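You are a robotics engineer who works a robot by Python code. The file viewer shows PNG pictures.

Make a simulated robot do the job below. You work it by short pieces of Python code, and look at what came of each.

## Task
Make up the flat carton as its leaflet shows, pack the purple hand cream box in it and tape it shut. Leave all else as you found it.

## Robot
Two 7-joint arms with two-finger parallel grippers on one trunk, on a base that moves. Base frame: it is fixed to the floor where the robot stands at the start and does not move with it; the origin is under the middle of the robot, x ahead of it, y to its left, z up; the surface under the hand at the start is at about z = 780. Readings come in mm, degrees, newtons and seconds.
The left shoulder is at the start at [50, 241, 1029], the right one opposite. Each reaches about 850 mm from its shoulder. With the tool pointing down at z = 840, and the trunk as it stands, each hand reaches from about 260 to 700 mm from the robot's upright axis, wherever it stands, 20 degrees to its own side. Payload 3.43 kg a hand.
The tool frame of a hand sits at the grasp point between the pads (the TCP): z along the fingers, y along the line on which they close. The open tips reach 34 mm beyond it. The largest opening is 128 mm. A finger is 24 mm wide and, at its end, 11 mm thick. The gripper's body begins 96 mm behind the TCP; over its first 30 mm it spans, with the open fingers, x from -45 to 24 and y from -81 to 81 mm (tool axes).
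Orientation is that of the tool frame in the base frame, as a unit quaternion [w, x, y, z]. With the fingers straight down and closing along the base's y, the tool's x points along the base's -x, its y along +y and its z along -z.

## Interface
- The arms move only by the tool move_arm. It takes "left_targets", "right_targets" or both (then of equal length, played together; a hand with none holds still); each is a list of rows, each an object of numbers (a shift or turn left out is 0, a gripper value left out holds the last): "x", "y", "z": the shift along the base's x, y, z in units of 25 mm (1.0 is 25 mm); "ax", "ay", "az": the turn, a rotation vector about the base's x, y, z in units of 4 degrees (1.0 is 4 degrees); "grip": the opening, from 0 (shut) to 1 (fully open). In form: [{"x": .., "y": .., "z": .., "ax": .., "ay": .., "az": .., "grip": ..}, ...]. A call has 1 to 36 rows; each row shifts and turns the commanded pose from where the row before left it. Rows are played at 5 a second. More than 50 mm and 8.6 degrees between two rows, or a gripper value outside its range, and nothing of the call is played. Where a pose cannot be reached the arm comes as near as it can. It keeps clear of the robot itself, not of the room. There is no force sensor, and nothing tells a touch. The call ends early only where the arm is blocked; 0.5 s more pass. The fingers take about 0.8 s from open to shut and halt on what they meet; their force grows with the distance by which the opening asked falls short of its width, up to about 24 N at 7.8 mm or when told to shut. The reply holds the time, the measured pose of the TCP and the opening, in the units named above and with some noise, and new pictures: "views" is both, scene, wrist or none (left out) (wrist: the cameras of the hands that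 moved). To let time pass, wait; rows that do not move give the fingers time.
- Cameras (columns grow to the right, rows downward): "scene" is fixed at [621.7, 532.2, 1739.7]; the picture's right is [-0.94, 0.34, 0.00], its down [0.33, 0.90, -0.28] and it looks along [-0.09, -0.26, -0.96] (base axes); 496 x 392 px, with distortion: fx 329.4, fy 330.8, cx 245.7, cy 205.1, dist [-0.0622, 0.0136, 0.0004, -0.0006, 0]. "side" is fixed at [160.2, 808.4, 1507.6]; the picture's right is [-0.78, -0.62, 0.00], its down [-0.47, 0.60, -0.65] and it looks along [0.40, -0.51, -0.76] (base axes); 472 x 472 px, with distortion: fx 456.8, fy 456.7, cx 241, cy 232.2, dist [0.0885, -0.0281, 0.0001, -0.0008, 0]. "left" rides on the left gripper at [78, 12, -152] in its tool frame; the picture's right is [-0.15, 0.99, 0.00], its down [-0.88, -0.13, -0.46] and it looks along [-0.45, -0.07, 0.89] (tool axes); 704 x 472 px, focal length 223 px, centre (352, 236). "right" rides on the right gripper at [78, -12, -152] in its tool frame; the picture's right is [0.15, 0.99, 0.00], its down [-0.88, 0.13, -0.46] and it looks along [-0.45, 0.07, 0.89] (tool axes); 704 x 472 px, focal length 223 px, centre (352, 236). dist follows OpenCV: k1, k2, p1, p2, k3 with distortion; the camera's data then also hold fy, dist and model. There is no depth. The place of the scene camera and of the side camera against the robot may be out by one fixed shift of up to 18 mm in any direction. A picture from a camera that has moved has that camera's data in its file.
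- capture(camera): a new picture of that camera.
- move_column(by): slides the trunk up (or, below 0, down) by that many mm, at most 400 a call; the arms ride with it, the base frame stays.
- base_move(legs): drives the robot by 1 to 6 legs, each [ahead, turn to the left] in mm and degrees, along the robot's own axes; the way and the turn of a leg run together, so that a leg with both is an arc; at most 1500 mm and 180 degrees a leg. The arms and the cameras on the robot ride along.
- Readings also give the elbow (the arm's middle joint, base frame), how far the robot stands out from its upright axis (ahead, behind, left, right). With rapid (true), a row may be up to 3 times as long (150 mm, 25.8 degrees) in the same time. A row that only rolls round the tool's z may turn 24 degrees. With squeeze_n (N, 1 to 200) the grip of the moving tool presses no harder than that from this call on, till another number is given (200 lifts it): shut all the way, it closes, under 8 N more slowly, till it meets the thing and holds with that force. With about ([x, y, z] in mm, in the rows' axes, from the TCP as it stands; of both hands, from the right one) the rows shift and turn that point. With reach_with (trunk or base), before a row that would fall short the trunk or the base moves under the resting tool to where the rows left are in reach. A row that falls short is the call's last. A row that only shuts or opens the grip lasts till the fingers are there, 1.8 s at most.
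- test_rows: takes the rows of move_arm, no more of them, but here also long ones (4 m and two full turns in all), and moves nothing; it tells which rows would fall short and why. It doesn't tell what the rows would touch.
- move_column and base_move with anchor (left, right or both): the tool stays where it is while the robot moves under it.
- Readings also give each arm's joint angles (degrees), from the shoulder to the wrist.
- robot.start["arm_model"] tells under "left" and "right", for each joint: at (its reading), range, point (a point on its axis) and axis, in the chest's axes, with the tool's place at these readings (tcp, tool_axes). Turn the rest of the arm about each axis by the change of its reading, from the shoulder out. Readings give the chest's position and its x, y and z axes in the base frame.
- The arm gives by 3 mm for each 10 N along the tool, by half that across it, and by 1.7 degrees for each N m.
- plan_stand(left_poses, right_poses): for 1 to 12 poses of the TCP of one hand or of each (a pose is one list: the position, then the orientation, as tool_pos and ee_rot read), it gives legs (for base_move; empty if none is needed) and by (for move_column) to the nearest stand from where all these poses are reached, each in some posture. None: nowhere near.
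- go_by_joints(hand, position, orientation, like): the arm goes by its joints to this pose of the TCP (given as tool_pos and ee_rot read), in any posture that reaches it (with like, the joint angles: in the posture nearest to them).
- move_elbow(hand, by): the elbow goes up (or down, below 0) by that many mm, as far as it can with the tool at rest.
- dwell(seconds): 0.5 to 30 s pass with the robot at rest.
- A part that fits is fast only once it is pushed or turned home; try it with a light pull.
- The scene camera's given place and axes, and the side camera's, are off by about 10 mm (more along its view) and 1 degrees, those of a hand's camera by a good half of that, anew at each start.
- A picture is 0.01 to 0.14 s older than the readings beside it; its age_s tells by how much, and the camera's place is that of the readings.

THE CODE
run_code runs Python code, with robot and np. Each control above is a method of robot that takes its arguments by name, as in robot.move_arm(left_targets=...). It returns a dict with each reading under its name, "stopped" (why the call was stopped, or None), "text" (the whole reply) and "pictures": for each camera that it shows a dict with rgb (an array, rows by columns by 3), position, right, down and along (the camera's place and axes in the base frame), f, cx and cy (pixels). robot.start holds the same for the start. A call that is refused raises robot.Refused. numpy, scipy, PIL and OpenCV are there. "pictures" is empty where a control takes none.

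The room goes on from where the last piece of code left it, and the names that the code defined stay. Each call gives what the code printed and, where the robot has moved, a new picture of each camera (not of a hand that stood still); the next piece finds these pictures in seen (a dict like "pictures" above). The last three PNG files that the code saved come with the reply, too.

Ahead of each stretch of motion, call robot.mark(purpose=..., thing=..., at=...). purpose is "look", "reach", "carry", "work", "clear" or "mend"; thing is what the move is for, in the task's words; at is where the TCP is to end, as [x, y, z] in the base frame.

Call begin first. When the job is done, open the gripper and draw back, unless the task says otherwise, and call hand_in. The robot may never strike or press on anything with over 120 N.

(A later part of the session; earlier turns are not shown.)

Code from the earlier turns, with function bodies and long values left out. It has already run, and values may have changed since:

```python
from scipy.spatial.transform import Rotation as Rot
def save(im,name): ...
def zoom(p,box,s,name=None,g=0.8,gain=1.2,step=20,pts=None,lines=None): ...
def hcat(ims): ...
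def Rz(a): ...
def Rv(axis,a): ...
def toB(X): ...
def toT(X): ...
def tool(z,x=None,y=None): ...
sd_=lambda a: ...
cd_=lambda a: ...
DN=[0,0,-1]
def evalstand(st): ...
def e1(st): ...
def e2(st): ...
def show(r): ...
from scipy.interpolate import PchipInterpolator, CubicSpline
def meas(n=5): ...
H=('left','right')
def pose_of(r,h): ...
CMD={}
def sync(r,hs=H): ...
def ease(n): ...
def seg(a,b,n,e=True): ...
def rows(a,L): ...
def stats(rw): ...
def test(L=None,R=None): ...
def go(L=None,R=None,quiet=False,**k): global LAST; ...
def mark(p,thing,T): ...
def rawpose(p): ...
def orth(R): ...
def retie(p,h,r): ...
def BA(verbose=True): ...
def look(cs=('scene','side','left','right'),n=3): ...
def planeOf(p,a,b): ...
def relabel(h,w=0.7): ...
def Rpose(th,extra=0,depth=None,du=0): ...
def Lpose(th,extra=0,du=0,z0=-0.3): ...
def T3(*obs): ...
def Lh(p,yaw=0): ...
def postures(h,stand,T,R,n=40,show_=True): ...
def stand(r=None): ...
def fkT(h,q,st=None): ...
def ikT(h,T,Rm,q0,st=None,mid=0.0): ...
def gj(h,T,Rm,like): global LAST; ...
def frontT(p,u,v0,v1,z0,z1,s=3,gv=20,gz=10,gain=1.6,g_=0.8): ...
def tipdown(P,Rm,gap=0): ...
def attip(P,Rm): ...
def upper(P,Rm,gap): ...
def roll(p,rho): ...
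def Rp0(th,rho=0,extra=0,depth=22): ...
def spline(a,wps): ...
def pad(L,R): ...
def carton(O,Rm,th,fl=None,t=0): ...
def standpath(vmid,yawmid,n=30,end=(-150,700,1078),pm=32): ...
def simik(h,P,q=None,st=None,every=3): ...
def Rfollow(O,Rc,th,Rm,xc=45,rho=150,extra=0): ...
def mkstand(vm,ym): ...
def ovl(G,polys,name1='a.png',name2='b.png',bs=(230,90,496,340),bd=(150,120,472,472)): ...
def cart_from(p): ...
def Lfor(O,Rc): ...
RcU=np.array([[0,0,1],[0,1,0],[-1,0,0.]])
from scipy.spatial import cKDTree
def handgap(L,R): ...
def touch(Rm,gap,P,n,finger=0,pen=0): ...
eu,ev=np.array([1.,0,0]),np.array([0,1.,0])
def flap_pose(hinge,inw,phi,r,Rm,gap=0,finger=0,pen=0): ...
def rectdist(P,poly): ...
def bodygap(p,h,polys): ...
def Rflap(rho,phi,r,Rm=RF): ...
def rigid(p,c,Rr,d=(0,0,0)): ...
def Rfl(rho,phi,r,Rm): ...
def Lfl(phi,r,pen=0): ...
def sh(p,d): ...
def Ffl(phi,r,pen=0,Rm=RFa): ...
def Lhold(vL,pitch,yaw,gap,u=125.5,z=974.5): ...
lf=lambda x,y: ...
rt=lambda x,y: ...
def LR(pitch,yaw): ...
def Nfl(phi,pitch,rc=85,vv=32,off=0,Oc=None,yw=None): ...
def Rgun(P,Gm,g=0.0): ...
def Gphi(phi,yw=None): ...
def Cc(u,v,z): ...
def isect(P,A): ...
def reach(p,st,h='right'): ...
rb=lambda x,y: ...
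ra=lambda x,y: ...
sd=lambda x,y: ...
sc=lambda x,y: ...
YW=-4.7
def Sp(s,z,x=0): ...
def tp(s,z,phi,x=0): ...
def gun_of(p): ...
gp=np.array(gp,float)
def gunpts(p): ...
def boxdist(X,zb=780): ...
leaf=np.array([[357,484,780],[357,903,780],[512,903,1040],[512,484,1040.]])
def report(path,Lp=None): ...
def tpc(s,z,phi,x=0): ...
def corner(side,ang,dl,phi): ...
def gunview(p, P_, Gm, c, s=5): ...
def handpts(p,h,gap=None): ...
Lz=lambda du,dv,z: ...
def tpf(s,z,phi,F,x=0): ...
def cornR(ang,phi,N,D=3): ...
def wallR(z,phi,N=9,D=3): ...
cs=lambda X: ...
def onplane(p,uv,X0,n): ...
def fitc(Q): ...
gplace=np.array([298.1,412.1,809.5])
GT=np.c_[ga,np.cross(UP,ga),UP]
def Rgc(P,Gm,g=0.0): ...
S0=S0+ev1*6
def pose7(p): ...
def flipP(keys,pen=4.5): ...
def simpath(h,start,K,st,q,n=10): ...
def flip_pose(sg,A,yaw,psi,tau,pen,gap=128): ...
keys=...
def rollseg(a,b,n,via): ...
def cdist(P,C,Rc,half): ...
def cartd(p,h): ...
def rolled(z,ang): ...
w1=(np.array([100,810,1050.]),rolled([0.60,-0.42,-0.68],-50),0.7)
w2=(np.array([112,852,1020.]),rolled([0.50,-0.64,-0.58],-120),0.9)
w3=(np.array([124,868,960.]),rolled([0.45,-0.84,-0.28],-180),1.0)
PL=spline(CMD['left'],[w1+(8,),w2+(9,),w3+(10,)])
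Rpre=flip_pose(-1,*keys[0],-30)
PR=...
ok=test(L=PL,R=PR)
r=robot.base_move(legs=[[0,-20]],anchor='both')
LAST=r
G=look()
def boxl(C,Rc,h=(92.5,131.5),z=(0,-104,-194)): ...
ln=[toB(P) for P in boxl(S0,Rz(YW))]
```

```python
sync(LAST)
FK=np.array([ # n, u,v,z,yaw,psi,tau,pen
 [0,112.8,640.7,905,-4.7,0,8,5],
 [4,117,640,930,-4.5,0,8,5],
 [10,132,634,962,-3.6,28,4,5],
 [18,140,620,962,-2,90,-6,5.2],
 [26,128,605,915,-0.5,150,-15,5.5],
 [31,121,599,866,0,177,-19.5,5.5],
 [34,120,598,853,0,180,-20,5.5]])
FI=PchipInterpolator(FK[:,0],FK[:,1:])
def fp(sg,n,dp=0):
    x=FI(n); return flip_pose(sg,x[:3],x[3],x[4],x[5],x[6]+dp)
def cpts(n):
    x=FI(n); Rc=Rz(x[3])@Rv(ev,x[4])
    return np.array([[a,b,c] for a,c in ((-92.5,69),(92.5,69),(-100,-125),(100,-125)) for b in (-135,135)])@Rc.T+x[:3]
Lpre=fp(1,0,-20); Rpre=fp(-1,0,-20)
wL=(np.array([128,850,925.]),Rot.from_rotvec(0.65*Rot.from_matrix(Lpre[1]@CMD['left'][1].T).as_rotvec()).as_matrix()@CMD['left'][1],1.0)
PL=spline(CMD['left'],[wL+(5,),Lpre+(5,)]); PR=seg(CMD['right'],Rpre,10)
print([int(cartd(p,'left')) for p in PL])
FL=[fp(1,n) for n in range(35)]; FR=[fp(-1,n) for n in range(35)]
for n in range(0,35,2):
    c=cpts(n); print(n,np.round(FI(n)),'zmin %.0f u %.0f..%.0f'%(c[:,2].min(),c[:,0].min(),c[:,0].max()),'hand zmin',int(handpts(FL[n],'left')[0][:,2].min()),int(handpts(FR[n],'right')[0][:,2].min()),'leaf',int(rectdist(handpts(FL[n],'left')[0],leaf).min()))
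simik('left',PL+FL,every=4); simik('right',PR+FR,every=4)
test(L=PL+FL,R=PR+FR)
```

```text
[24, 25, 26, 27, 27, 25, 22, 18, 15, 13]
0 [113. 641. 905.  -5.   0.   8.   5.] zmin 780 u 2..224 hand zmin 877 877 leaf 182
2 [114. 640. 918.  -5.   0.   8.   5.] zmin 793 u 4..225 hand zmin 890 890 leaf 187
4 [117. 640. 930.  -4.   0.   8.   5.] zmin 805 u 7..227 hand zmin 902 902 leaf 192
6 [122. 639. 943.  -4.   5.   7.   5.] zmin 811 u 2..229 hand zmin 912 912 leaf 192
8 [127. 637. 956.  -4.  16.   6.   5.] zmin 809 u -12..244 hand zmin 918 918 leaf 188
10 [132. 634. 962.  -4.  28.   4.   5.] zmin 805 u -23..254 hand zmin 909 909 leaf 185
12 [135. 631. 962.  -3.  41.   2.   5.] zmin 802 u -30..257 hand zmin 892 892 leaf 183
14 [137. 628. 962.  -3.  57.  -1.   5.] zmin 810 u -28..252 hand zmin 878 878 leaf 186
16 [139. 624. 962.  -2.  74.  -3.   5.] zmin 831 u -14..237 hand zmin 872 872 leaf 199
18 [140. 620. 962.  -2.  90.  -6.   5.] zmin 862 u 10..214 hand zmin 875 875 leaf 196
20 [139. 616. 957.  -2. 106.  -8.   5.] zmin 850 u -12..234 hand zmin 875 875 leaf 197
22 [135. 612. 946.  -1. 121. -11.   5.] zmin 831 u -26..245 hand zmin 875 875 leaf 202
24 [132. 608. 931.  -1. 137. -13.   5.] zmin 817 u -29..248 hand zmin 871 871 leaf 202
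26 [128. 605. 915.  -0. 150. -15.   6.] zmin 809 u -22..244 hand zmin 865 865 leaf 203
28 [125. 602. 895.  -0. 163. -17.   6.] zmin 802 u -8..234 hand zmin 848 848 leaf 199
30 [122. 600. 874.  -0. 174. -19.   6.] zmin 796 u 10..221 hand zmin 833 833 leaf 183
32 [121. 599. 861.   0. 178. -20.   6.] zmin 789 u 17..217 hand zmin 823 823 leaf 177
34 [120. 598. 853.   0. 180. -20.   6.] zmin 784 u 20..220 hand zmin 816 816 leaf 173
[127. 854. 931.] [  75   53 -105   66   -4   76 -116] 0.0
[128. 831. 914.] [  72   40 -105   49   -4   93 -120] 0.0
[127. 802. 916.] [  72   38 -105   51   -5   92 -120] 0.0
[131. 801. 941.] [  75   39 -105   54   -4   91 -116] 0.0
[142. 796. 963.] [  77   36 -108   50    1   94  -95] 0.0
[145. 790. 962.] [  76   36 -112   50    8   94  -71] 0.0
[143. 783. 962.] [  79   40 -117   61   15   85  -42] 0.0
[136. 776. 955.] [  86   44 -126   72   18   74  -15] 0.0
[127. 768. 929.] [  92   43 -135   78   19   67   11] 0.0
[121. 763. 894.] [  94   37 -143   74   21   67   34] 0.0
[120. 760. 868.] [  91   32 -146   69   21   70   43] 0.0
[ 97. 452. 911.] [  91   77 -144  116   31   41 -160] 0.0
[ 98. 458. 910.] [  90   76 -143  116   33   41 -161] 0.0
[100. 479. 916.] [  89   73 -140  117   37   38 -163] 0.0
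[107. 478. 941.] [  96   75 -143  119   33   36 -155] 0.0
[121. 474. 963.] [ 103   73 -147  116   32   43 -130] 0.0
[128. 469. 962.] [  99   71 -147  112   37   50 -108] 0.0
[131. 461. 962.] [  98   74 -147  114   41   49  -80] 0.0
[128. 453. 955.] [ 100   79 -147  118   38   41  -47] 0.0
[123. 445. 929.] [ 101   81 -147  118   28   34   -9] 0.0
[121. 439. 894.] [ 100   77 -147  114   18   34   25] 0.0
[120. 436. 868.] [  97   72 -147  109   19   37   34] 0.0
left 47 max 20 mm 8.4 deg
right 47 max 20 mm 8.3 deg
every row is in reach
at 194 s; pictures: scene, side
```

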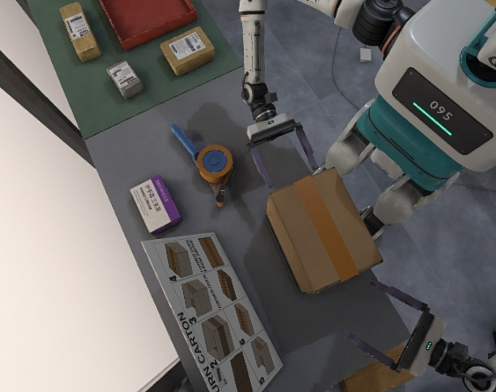

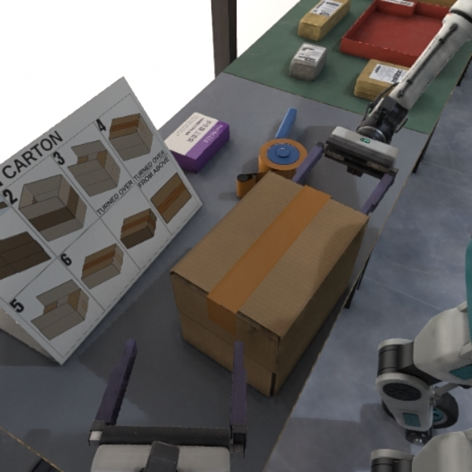

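```python
mark('reach','carton',FR[0][0]); r=go(L=PL,R=PR)
G=look()
ln=[toB(P) for P in boxl(S0,Rz(YW))]
tips=lambda h:[toB(pose_of(LAST,h)[0]+pose_of(LAST,h)[1]@np.array([x,s*68,34.])) for s in (-1,1) for x in (-11.5,11.5)]
save(hcat([zoom(G['right'],(220,60,490,300),3.4,lines=ln,gain=1.3,pts=tips('right')),zoom(G['left'],(220,60,490,300),3.4,lines=ln,gain=1.9,pts=tips('left'))]),'a.png')
for h in H: print(h,cs([toT(x) for x in tips(h)]))
```

```text
t 196.4 stopped None
left T [127.6 820.7 910.6] z [-0.08, -0.99, -0.14] x [-0.01, -0.14, 0.99] gap 126.1 q [  70   36 -103   44   -6   96 -120] el [-111.5 1001.2 1087. ]
right T [ 98.3 458.6 910. ] z [0.09, 0.99, -0.14] x [0.01, 0.14, 0.99] gap 125.8 q [  77   79 -127  116   26   39 -155] el [ -33.    39.  1149.3]
base [-291.9  526.7 1176.3] hd 15.0
left meas-cmd [-0.1 -1.1  0.9] [-0.2  0.1 -0.2] gap 126.1
right meas-cmd [ 0.4 -1.   0.3] [ 0.2  0.  -0.3] gap 125.8
left [[ 67.8 148.3 -79.5]
 [ 67.9 145.2 -56.7]
 [-68.2 148.7 -79.3]
 [-68.1 145.6 -56.5]]
right [[ -67.4 -150.3  -80. ]
 [ -67.3 -147.1  -57.2]
 [  68.6 -150.9  -80. ]
 [  68.7 -147.8  -57.3]]
at 196 s; pictures: scene, right, left, side, a.png
```

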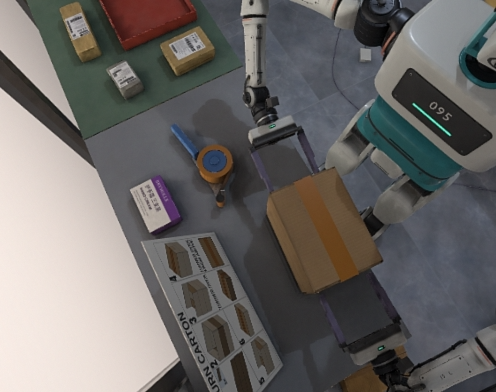

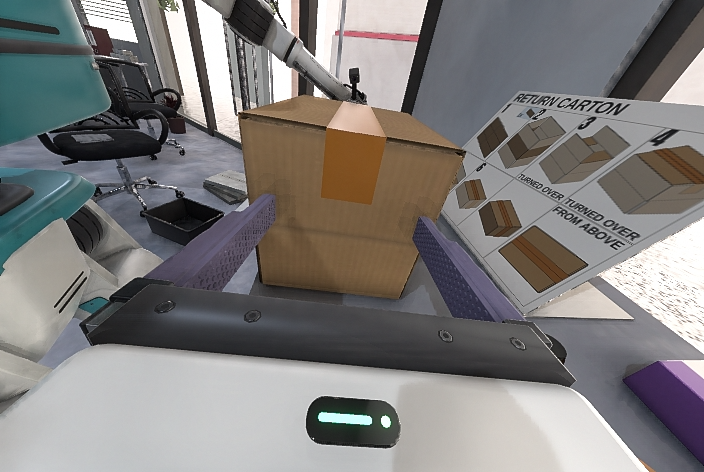

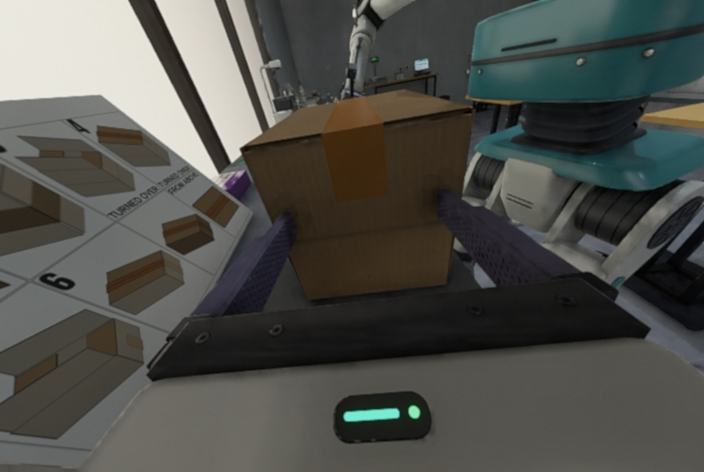

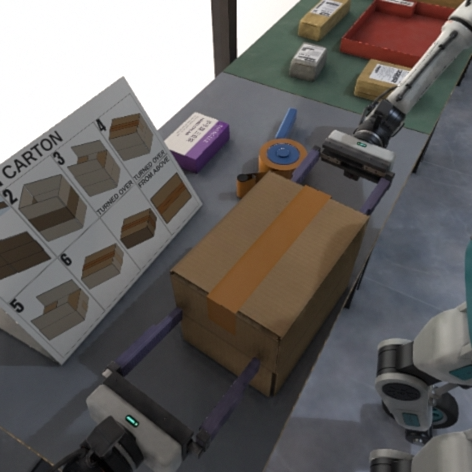

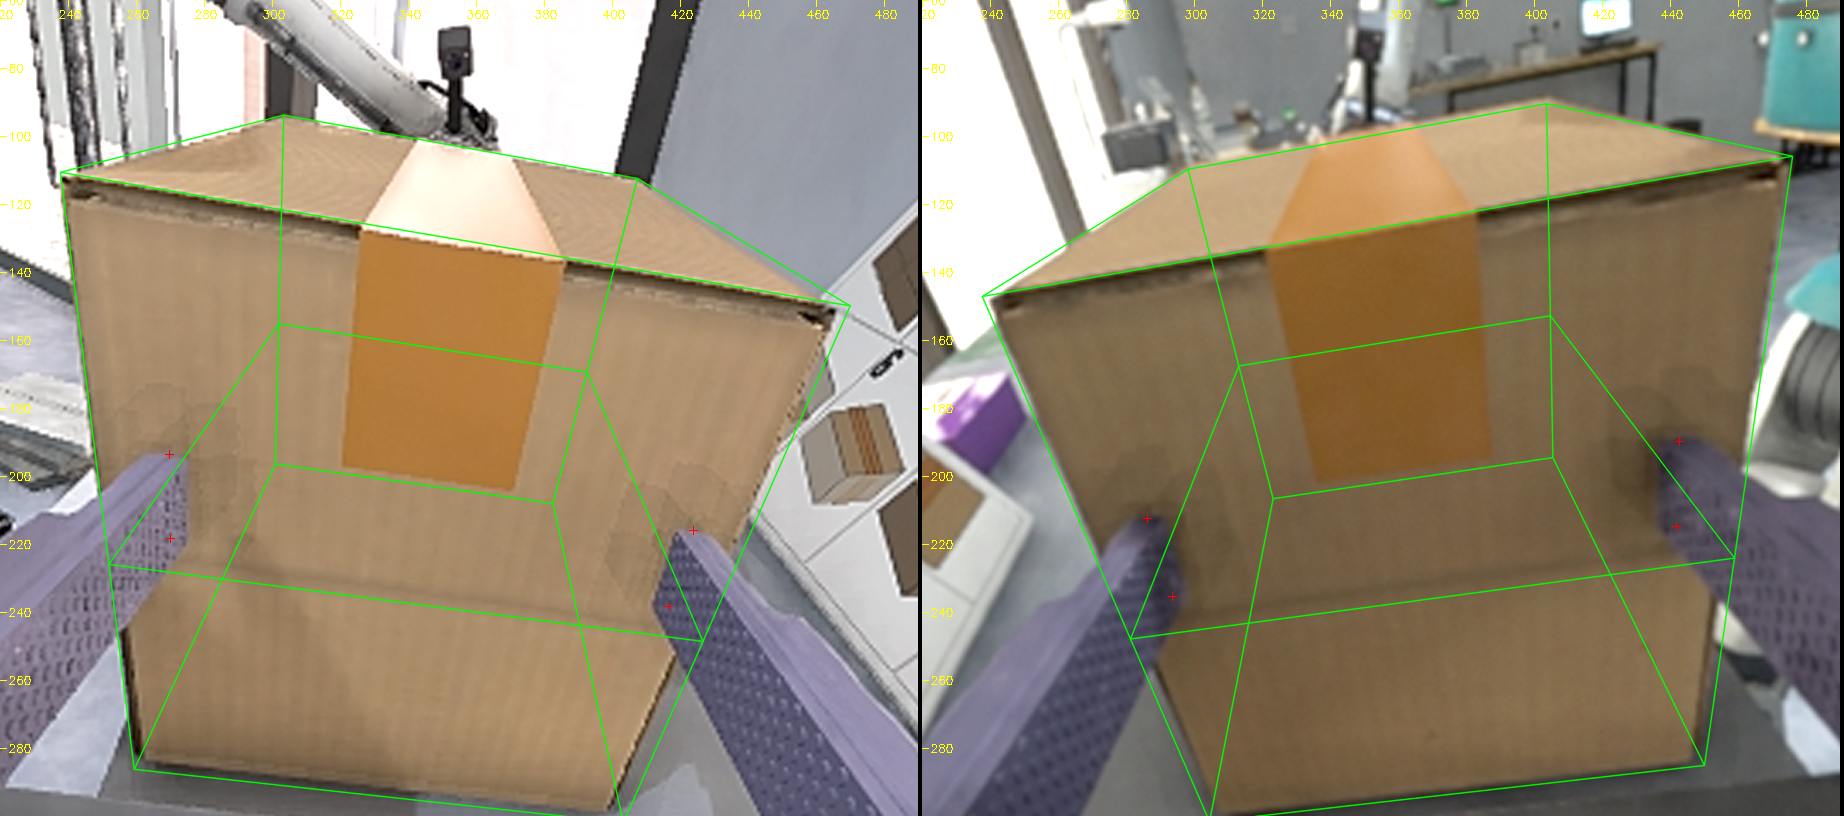

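```python
mark('reach','carton',FR[0][0]); r=go(L=seg(CMD['left'],FL[0],5),R=seg(CMD['right'],FR[0],5),quiet=True)
for h in H: print(h,cs([toT(x) for x in tips(h)]))
```

```text
left meas-cmd [0.1 7.6 0.1] [0.  0.  0.3] gap 126.1
right meas-cmd [-0.9 -7.3 -0.2] [0.3 0.  0.1] gap 125.8
left [[ 67.6 137.6 -80.4]
 [ 67.6 134.4 -57.6]
 [-68.4 136.9 -80.3]
 [-68.4 133.7 -57.5]]
right [[ -68.4 -137.   -80.4]
 [ -68.4 -134.   -57.6]
 [  67.6 -136.9  -80.5]
 [  67.6 -133.8  -57.7]]
at 198 s; pictures: scene, right, left, side
```

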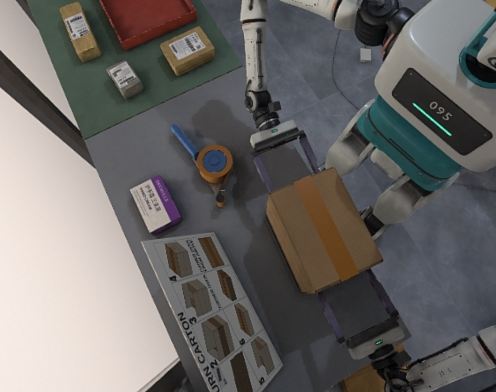

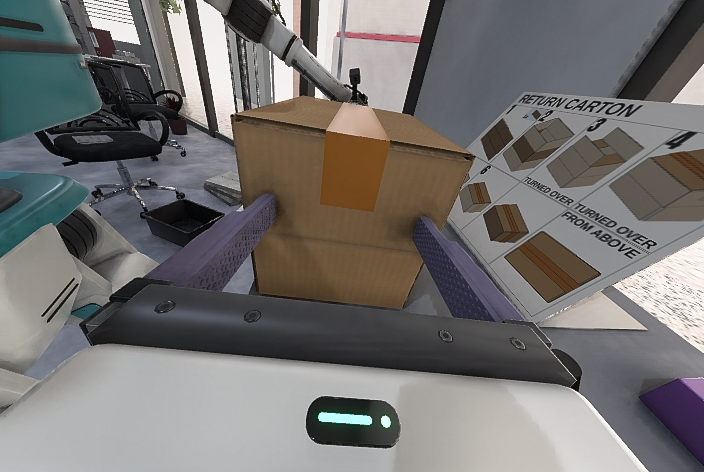

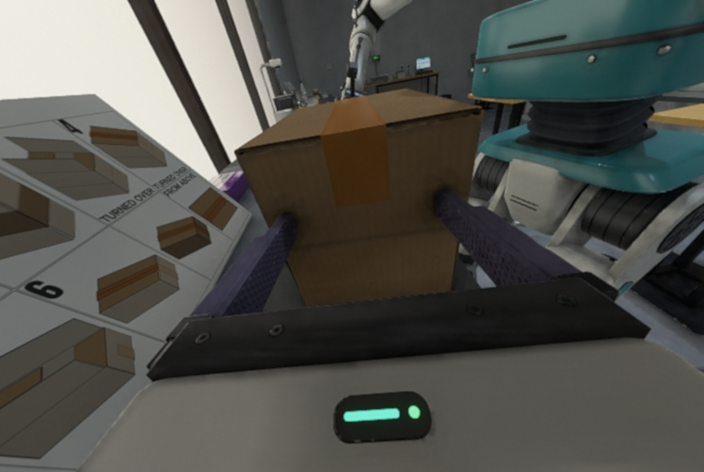

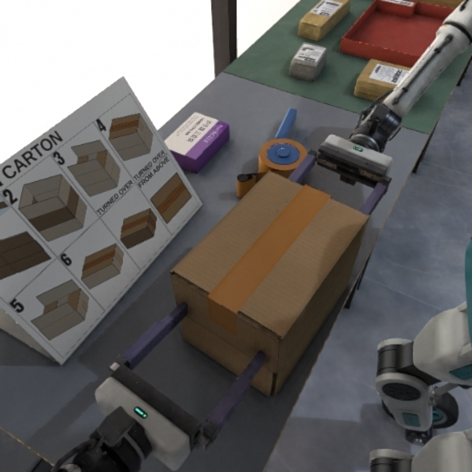

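```python
ns=np.r_[0.6,1.5,np.arange(2.5,31.1,0.9),31.6]
print(len(ns))
dpf=lambda n:-1.5*min(1,n/3)
PL=[fp(1,n,dpf(n)) for n in ns]; PR=[fp(-1,n,dpf(n)) for n in ns]
if test(L=PL,R=PR):
    mark('carry','carton',FR[-1][0]); r=go(L=PL,R=PR)
```

```text
35
left 35 max 10 mm 7.7 deg
right 35 max 9 mm 7.6 deg
every row is in reach
t 205.1 stopped None
left T [120.5 768.3 873.1] z [0.01, -0.94, -0.34] x [0.03, 0.34, -0.94] gap 126.1 q [  83   41 -125   70    1   68   53] el [-119.1 1019.6 1137.9]
right T [120.4 430.  872.3] z [0.01, 0.94, -0.34] x [0.04, -0.34, -0.94] gap 125.8 q [  81   78 -126  109    4   37   45] el [ -27.3   40.6 1154.2]
base [-291.9  526.7 1178.7] hd 15.0
left meas-cmd [ 0.2  6.2 -1. ] [ 0.3 -0.   0. ] gap 126.1
right meas-cmd [ 0.2 -5.4 -1.8] [-0.3 -0.1  0.1] gap 125.8
at 205 s; pictures: scene, right, left, side
```

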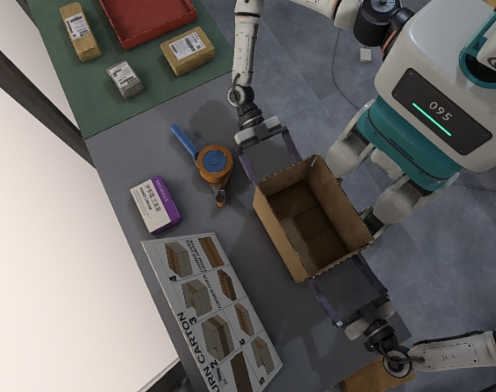

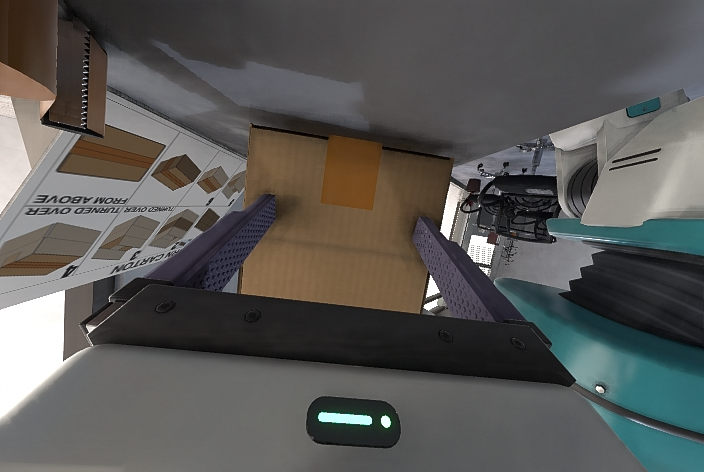

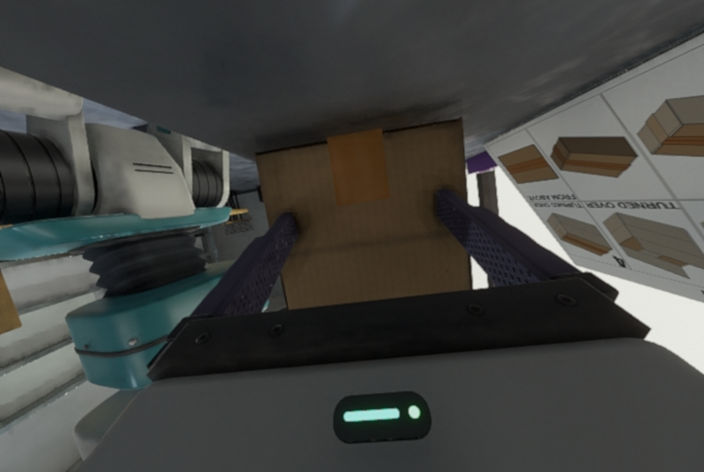

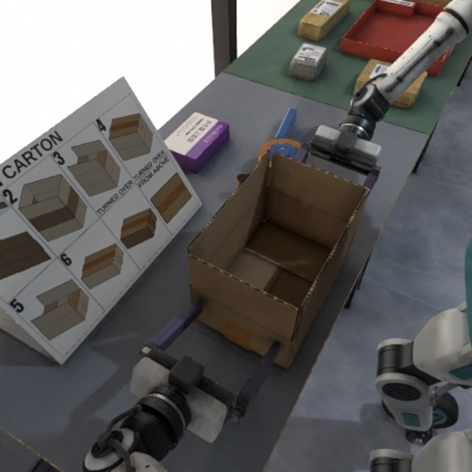

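```python
G=look()
x=FI(31.6); Rc=Rz(x[3])@Rv(ev,x[4]); A=x[:3]+[0,0,-1.4]
ln=[toB(P) for P in boxl(A+Rc@[0,0,69],Rc)]
save(hcat([zoom(G['right'],(220,90,490,320),3.4,lines=ln,gain=1.5),zoom(G['left'],(220,90,490,320),3.4,lines=ln,gain=2.2)]),'a.png')
print([np.round(toT(l[:4])) for l in ln[:1]])
```

```text
[array([[216., 467., 796.],
       [ 31., 467., 789.],
       [ 31., 730., 789.],
       [216., 730., 796.]])]
at 205 s; pictures: a.png
```

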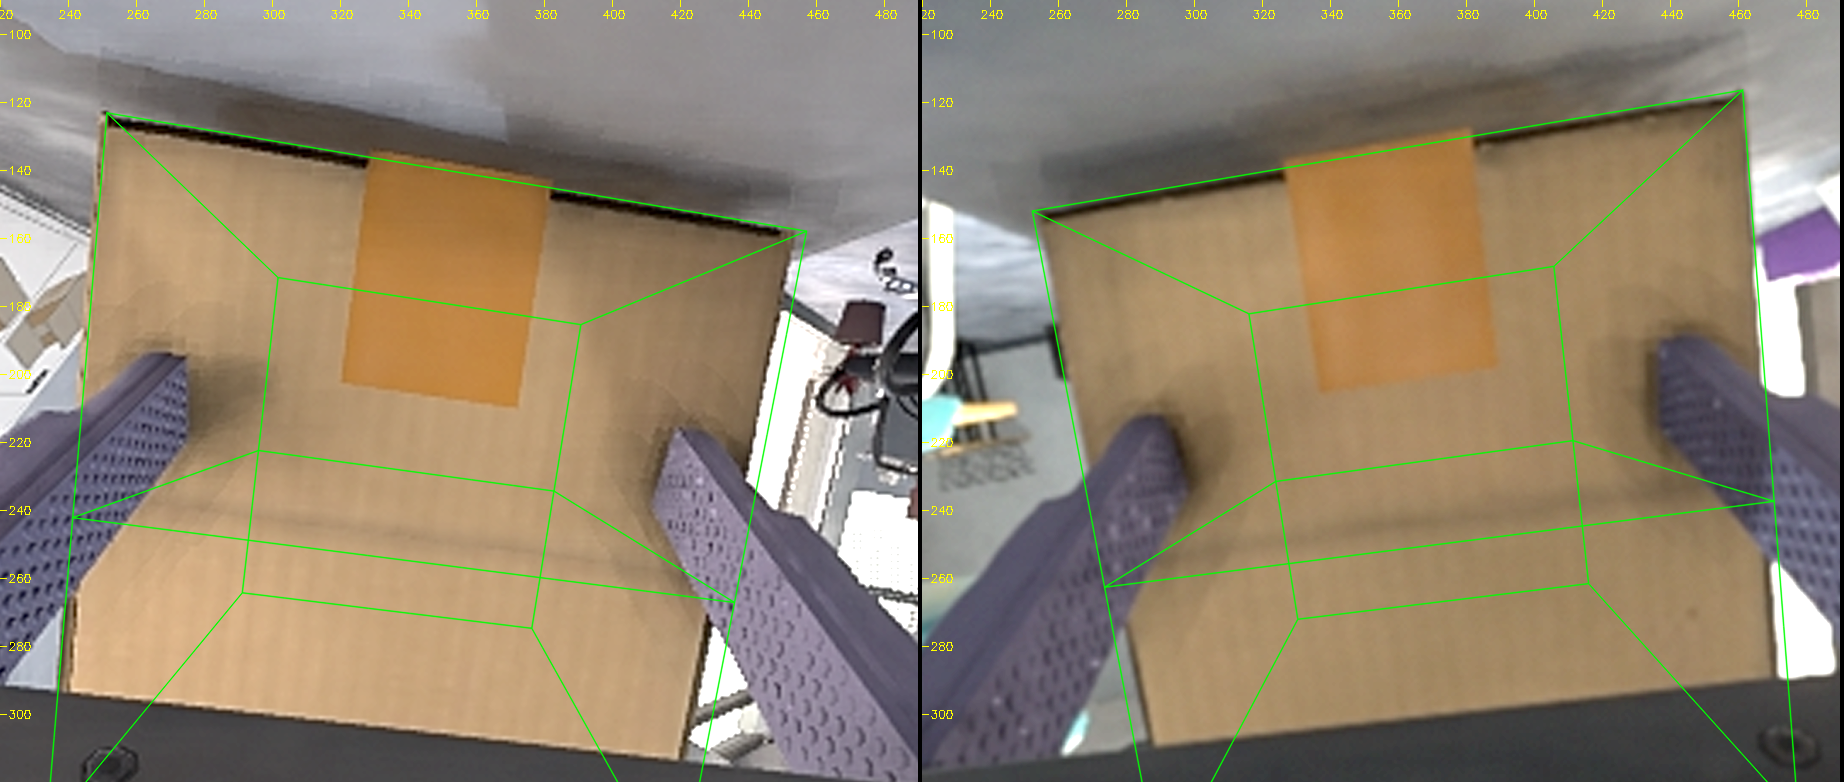

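```python
gunP=gp@GT.T+gplace; gunT=cKDTree(gunP)
Cc=np.array([120,598,877.])
def cartd(p,h): return cdist(handpts(p,h)[0],Cc,np.eye(3),np.array([100,138,98.])).min()
dnL=[fp(1,33,-1.5),fp(1,34,-1.5),sh(fp(1,34,-1.5),[0,0,-2.7])]; dnR=[fp(-1,33,-1.5),fp(-1,34,-1.5),sh(fp(-1,34,-1.5),[0,0,-2.7])]
def side_pose(sg,pitch,roll,T,g=1.0):
    R0=tool([0,-sg*cd_(pitch),-sd_(pitch)],x=[0,sg*sd_(pitch),-cd_(pitch)])
    return (np.array(T,float),Rv(R0[:,2],roll)@R0,g)
print(side_pose(-1,20,-90,[0,0,0])[1][:,0],side_pose(1,20,90,[0,0,0])[1][:,0])
PR=spline(dnR[-1],[sh(dnR[-1],[0,-24,6])+(3,),side_pose(-1,32,-30,[135,385,925])+(6,),side_pose(-1,58,-105,[215,350,975])+(11,),side_pose(-1,90,-180,[320,330,975])+(11,)])
PL=spline(dnL[-1],[sh(dnL[-1],[0,24,6])+(3,),side_pose(1,35,20,[112,815,925])+(6,),side_pose(1,62,58,[95,845,1010])+(11,),side_pose(1,90,90,[80,850,1075])+(11,)])
print([int(cartd(p,'left')) for p in PL]); print([int(cartd(p,'right')) for p in PR]); print([int(gunT.query(handpts(p,'right')[0])[0].min()) for p in PR])
print([int(rectdist(handpts(p,'left')[0],leaf).min()) for p in PL])
simik('left',dnL+PL,every=4); simik('right',dnR+PR,every=4)
test(L=dnL+PL,R=dnR+PR)
Rbox=tool(DN,x=ev)
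for st in ((-290,528,35,1130),(-282,530,35,1130),(-290,528,38,1130),(-290,528,35,1100),(-290,528,35,1178)):
    print(st,[int(reach(p,st)) for p in ((np.array([474,330.5,838]),Rbox),(np.array([474,330.5,900]),Rbox),(np.array([120,598,1050]),Rbox))])
```

```text
[ 1. -0. -0.] [ 1.  0. -0.]
[-4, 5, 13, 18, 22, 25, 27, 29, 30, 31, 31, 32, 32, 33, 34, 37, 39, 43, 46, 49, 52, 55, 57, 60, 63, 66, 68, 71, 73, 75, 77]
[-3, 5, 13, 17, 20, 21, 21, 20, 21, 21, 20, 20, 20, 21, 23, 25, 26, 28, 29, 30, 32, 36, 42, 50, 60, 71, 82, 94, 105, 114, 119]
[38, 38, 41, 49, 65, 65, 75, 92, 107, 116, 123, 111, 98, 83, 71, 63, 62, 66, 69, 73, 80, 86, 85, 84, 87, 94, 101, 109, 108, 106, 105]
[173, 174, 175, 178, 183, 190, 199, 209, 217, 224, 232, 239, 247, 255, 262, 270, 277, 285, 291, 298, 305, 312, 319, 326, 332, 339, 345, 350, 354, 358, 361]
[120. 768. 863.] [  82   39 -125   67    2   69   54] 0.0
[119. 797. 882.] [  86   42 -126   68   -1   71   53] 0.0
[112. 815. 925.] [ 100   48 -129   81  -14   65   50] 0.0
[106. 829. 958.] [ 110   50 -131   87  -25   64   48] 0.0
[100. 840. 989.] [ 119   50 -132   93  -35   65   45] 0.0
[  93.  846. 1017.] [ 126   49 -132   96  -42   68   42] 0.0
[  87.  848. 1045.] [ 132   44 -131   99  -48   74   38] 0.0
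[  82.  850. 1068.] [ 137   40 -130  102  -54   78   34] 0.0
[120. 428. 863.] [  80   77 -126  108    5   38   45] 0.0
[122. 400. 883.] [  86   83 -127  109   -6   40   51] 0.0
[135. 385. 925.] [  97   90 -123  115  -35   43   60] 0.0
[157. 371. 950.] [ 103   90 -117  115  -49   50   53] 0.0
[189. 358. 970.] [ 107   85 -113  112  -59   59   37] 0.0
[224. 348. 975.] [ 108   75 -111  102  -61   68   14] 0.0
[268. 339. 975.] [ 107   61 -110   87  -65   79  -16] 0.0
[308. 332. 975.] [ 107   51 -111   79  -74   84  -42] 0.0
left 37 max 13 mm 5.5 deg
right 37 max 13 mm 8.5 deg
every row is in reach
(-290, 528, 35, 1130) [588, 585, 366]
(-282, 530, 35, 1130) [580, 577, 360]
(-290, 528, 38, 1130) [580, 577, 355]
(-290, 528, 35, 1100) [586, 586, 380]
(-290, 528, 35, 1178) [594, 586, 349]
at 205 s; pictures: scene, side
```

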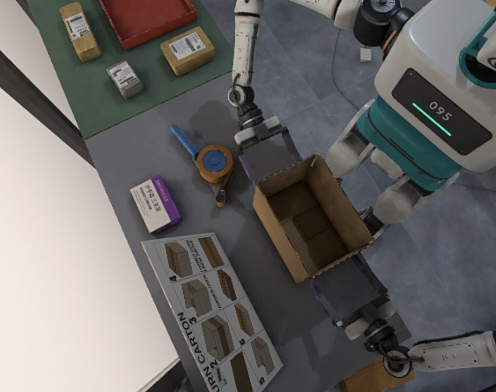

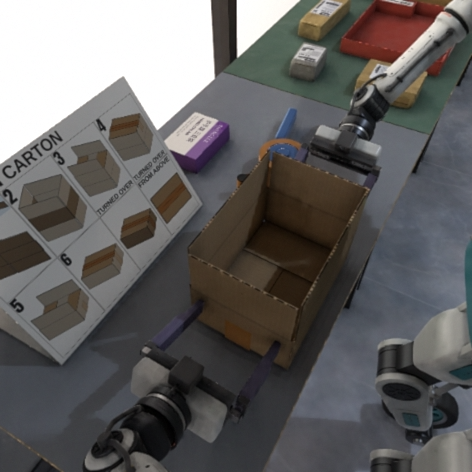

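```python
PL=spline(dnL[-1],[sh(dnL[-1],[0,24,6])+(3,),side_pose(1,35,20,[112,812,925])+(6,),side_pose(1,62,58,[95,830,1005])+(11,),side_pose(1,90,90,[78,822,1075])+(11,)])
print([int(cartd(p,'left')) for p in PL])
PR=spline(dnR[-1],[sh(dnR[-1],[0,-24,6])+(3,),side_pose(-1,32,-30,[135,385,925])+(6,),side_pose(-1,58,-105,[215,350,970])+(11,),side_pose(-1,90,-180,[335,330,975])+(11,)])
mark('carry','carton',dnR[-1][0]); r=go(L=dnL,R=dnR,quiet=True)
if test(L=PL,R=PR):
    mark('clear','carton',PR[-1][0]); r=go(L=PL,R=PR)
```

```text
[-3, 5, 13, 18, 22, 24, 26, 26, 27, 27, 26, 26, 25, 24, 24, 25, 27, 30, 33, 36, 40, 43, 46, 49, 52, 55, 58, 61, 63, 65, 67]
left meas-cmd [ 1.   6.  -1.2] [0.4 0.1 0. ] gap 126.1
right meas-cmd [ 0.3 -5.4 -0.2] [-0.1  0.  -0.1] gap 125.8
left 34 max 13 mm 5.5 deg
right 34 max 13 mm 8.5 deg
every row is in reach
t 213.3 stopped None
left T [  78.4  820.7 1075.2] z [0.0, 0.0, -1.0] x [1.0, -0.0, 0.0] gap 126.1 q [ 131   39 -119  105  -60   83   41] el [-161.8 1003.6 1339.5]
right T [333.1 329.6 975.1] z [-0.0, -0.0, -1.0] x [-0.0, 1.0, -0.0] gap 125.8 q [ 102   48 -105   73  -80   87  -51] el [  89.2  160.  1225.8]
base [-291.9  526.7 1182.1] hd 15.0
left meas-cmd [ 0.4 -1.3  0.2] [ 0.2 -0.2 -0.1] gap 126.1
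right meas-cmd [-1.9 -0.4  0.1] [-0.2  0.3  0.1] gap 125.8
at 213 s; pictures: scene, right, left, side
```

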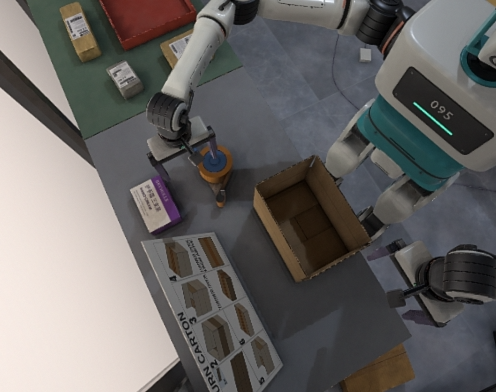

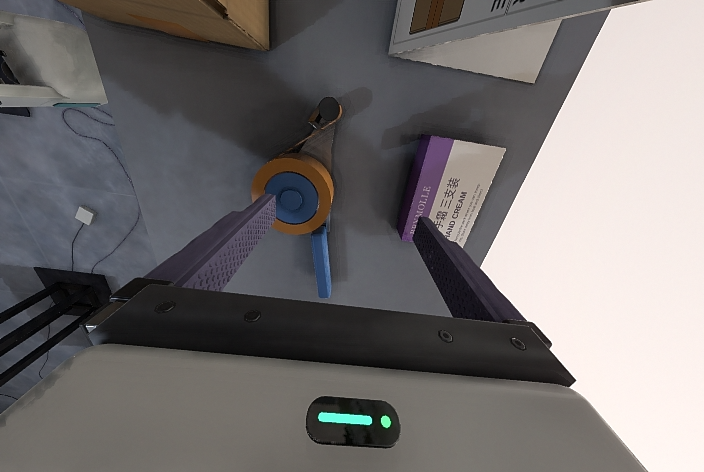

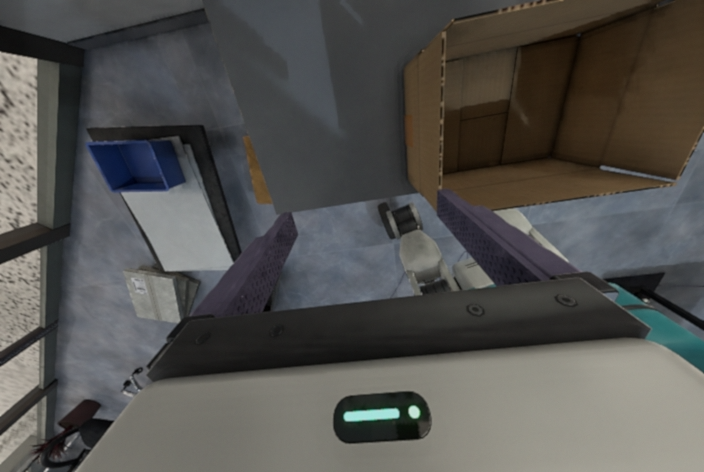

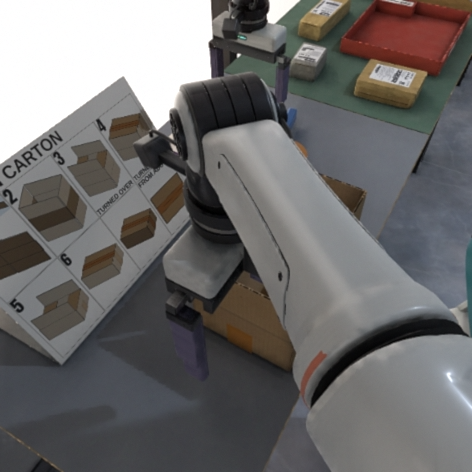

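```python
mark('reach','purple hand cream box',[474,330.5,840])
r=robot.move_column(by=-50); LAST=r; show(r)
r=robot.base_move(legs=[[10,20]],anchor='both'); LAST=r; show(r); print(r['stopped'])
sync(r)
G=look()
bx=boxl(np.array([474,330.5,827.]),np.eye(3),(49.5,74),(0,-47))
Oa=np.array([30.5,469.5,884.]); YW=0.; S0=np.array([120,598,887.])
ct=carton(Oa,Rz(YW)@RcU,90)
ln=[toB(P) for P in bx+ct]
save(hcat([zoom(G['scene'],(110,130,400,310),4,lines=ln,gain=1.5),zoom(G['right'],(380,90,560,290),3.6,lines=ln,gain=1.3)]),'a.png')
save(zoom(G['left'],(380,0,704,260),4,lines=ln,gain=1.9),'b.png')
```

```text
t 214.5 stopped None
left T [  78.4  821.7 1025.6] z [0.0, 0.0, -1.0] x [1.0, 0.0, 0.0] gap 126.1 q [ 132   39 -119  104  -60   82   40] el [-162.1  998.1 1290.8]
right T [335.3 330.1 924.2] z [0.0, 0.0, -1.0] x [0.0, 1.0, 0.0] gap 125.8 q [ 103   48 -107   73  -80   86  -51] el [  88.7  158.9 1175.8]
base [-291.9  526.7 1131.4] hd 15.0
t 218.1 stopped None
left T [  78.9  819.6 1025.5] z [0.0, -0.0, -1.0] x [1.0, 0.0, 0.0] gap 126.1 q [ 123   13 -110   85  -57   82   29] el [-192.6  948.3 1292.5]
right T [334.5 327.  924.8] z [0.01, -0.0, -1.0] x [0.0, 1.0, -0.0] gap 125.8 q [ 109   87 -105   96  -89   94  -45] el [ 106.3  133.4 1137.6]
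base [-281.1  530.7 1128.8] hd 34.7
None
at 218 s; pictures: scene, right, left, side, a.png, b.png
```

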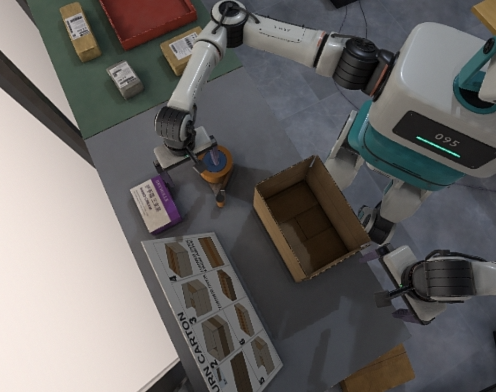

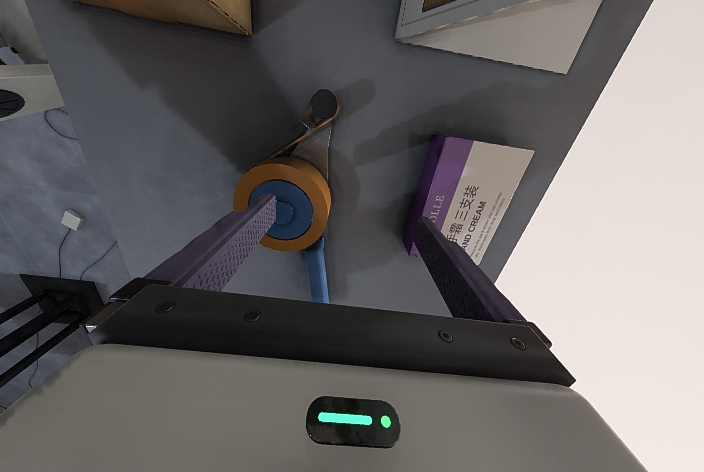

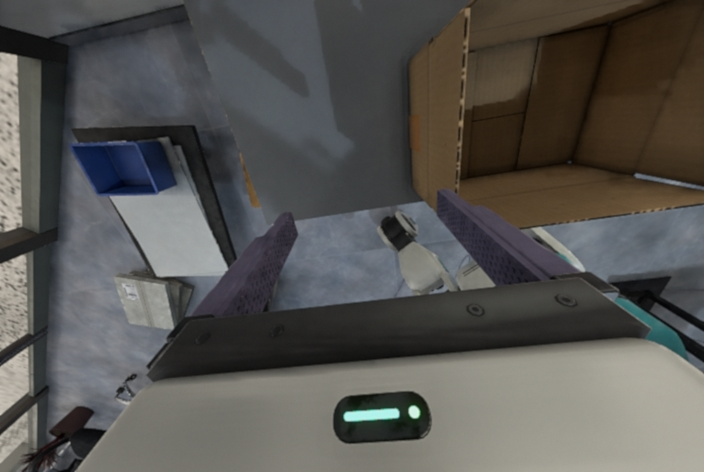

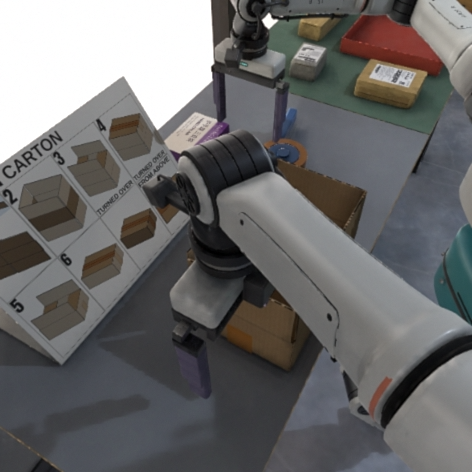

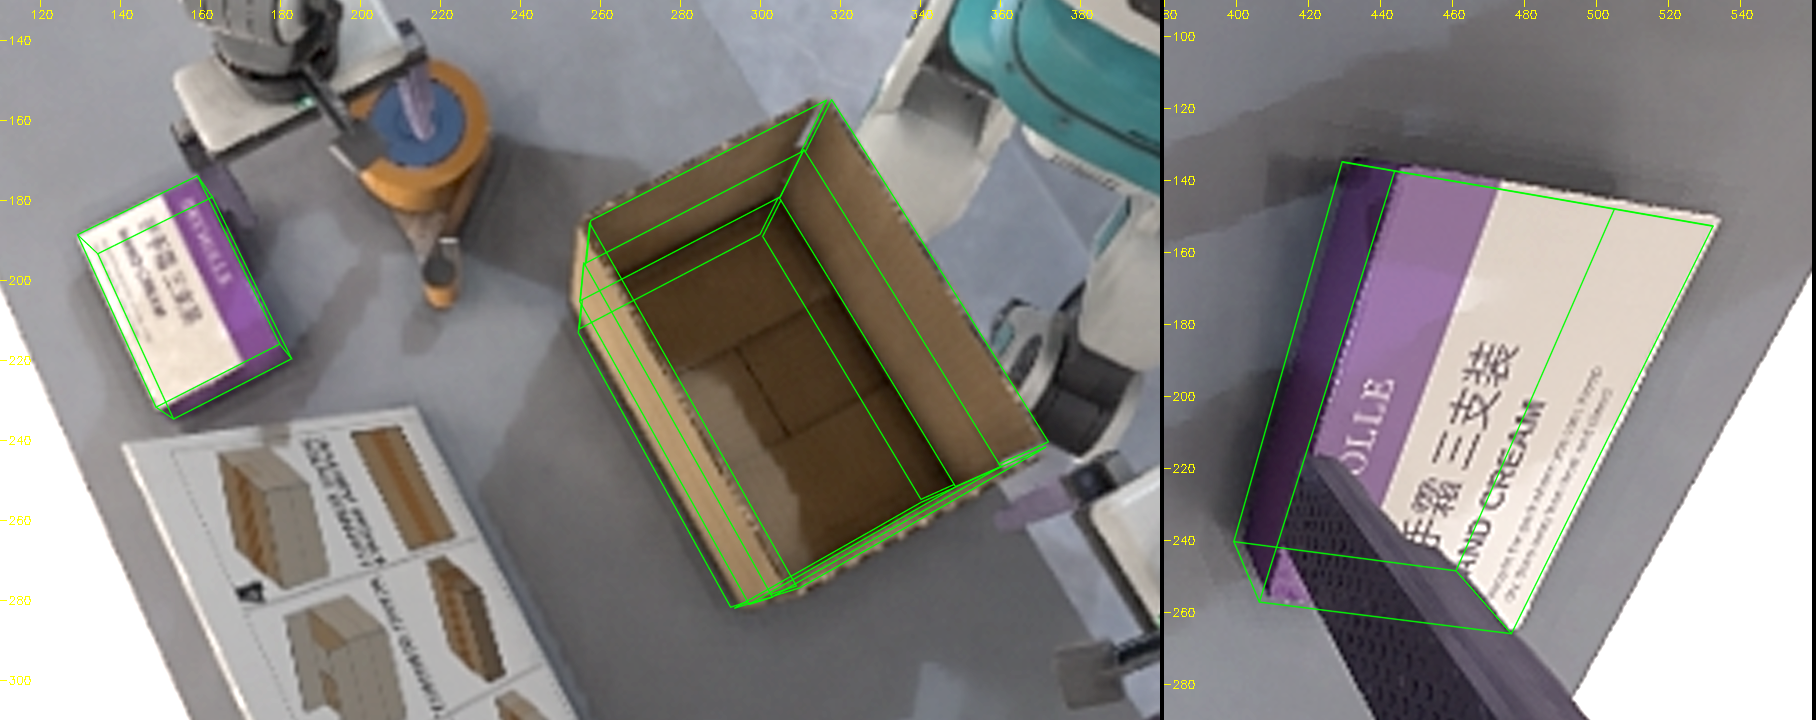

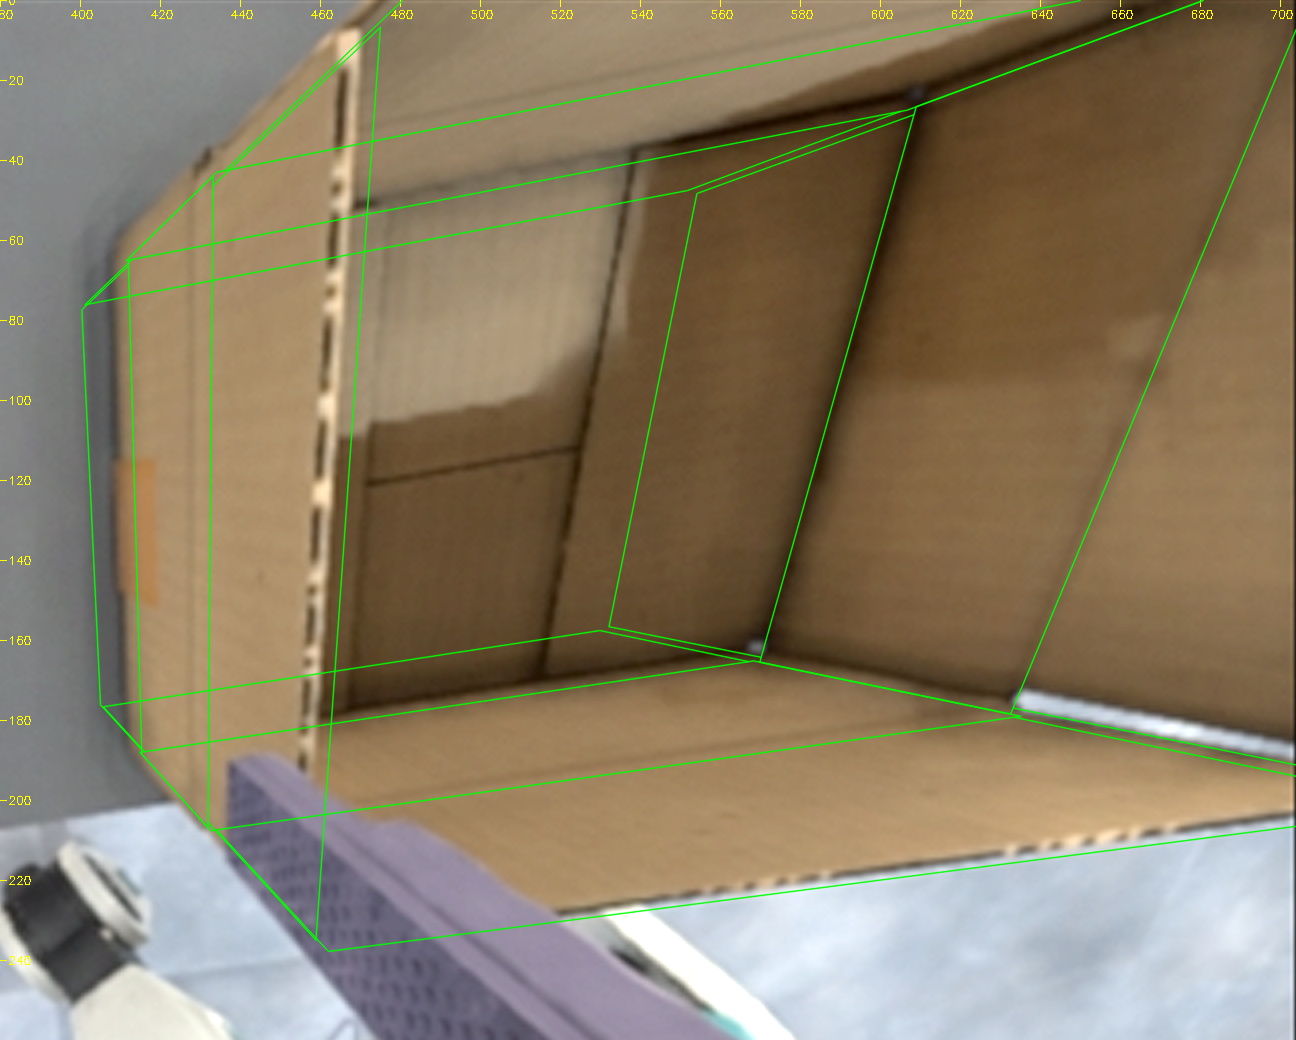

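```python
Bc=np.array([474.5,331.5])
pre=(np.r_[Bc,885.],Rbox,1.0); grasp=(np.r_[Bc,836.],Rbox,1.0)
P=spline(CMD['right'],[(np.array([445,331,912.]),Rbox,1.0,6),pre+(4,)])
test(R=P+[grasp])
mark('reach','purple hand cream box',grasp[0]); r=go(R=P)
G=look(('right','scene'))
ln=[toB(P) for P in boxl(np.r_[Bc,827.],np.eye(3),(49.5,74),(0,-47))]
save(zoom(G['right'],(220,80,490,330),3.6,lines=ln,gain=1.3),'a.png')
```

```text
right 11 max 49 mm 0.1 deg
every row is in reach
t 220.5 stopped None
left T [  78.7  819.9 1025.4] z [0.0, -0.0, -1.0] x [1.0, 0.0, 0.0] gap 126.1 q [ 123   13 -110   85  -57   82   29] el [-192.6  948.3 1292.5]
right T [472.9 332.7 884.3] z [-0.0, -0.0, -1.0] x [0.0, 1.0, -0.0] gap 125.8 q [  96   60 -104   46  -82   86  -70] el [ 185.2  250.1 1140.8]
base [-281.1  530.7 1128.8] hd 34.7
left meas-cmd [-0.3  0.3 -0.1] [0. 0. 0.] gap 126.1
right meas-cmd [-1.6  1.2 -0.7] [-0.1  0.2 -0. ] gap 125.8
at 220 s; pictures: scene, right, side, a.png
```

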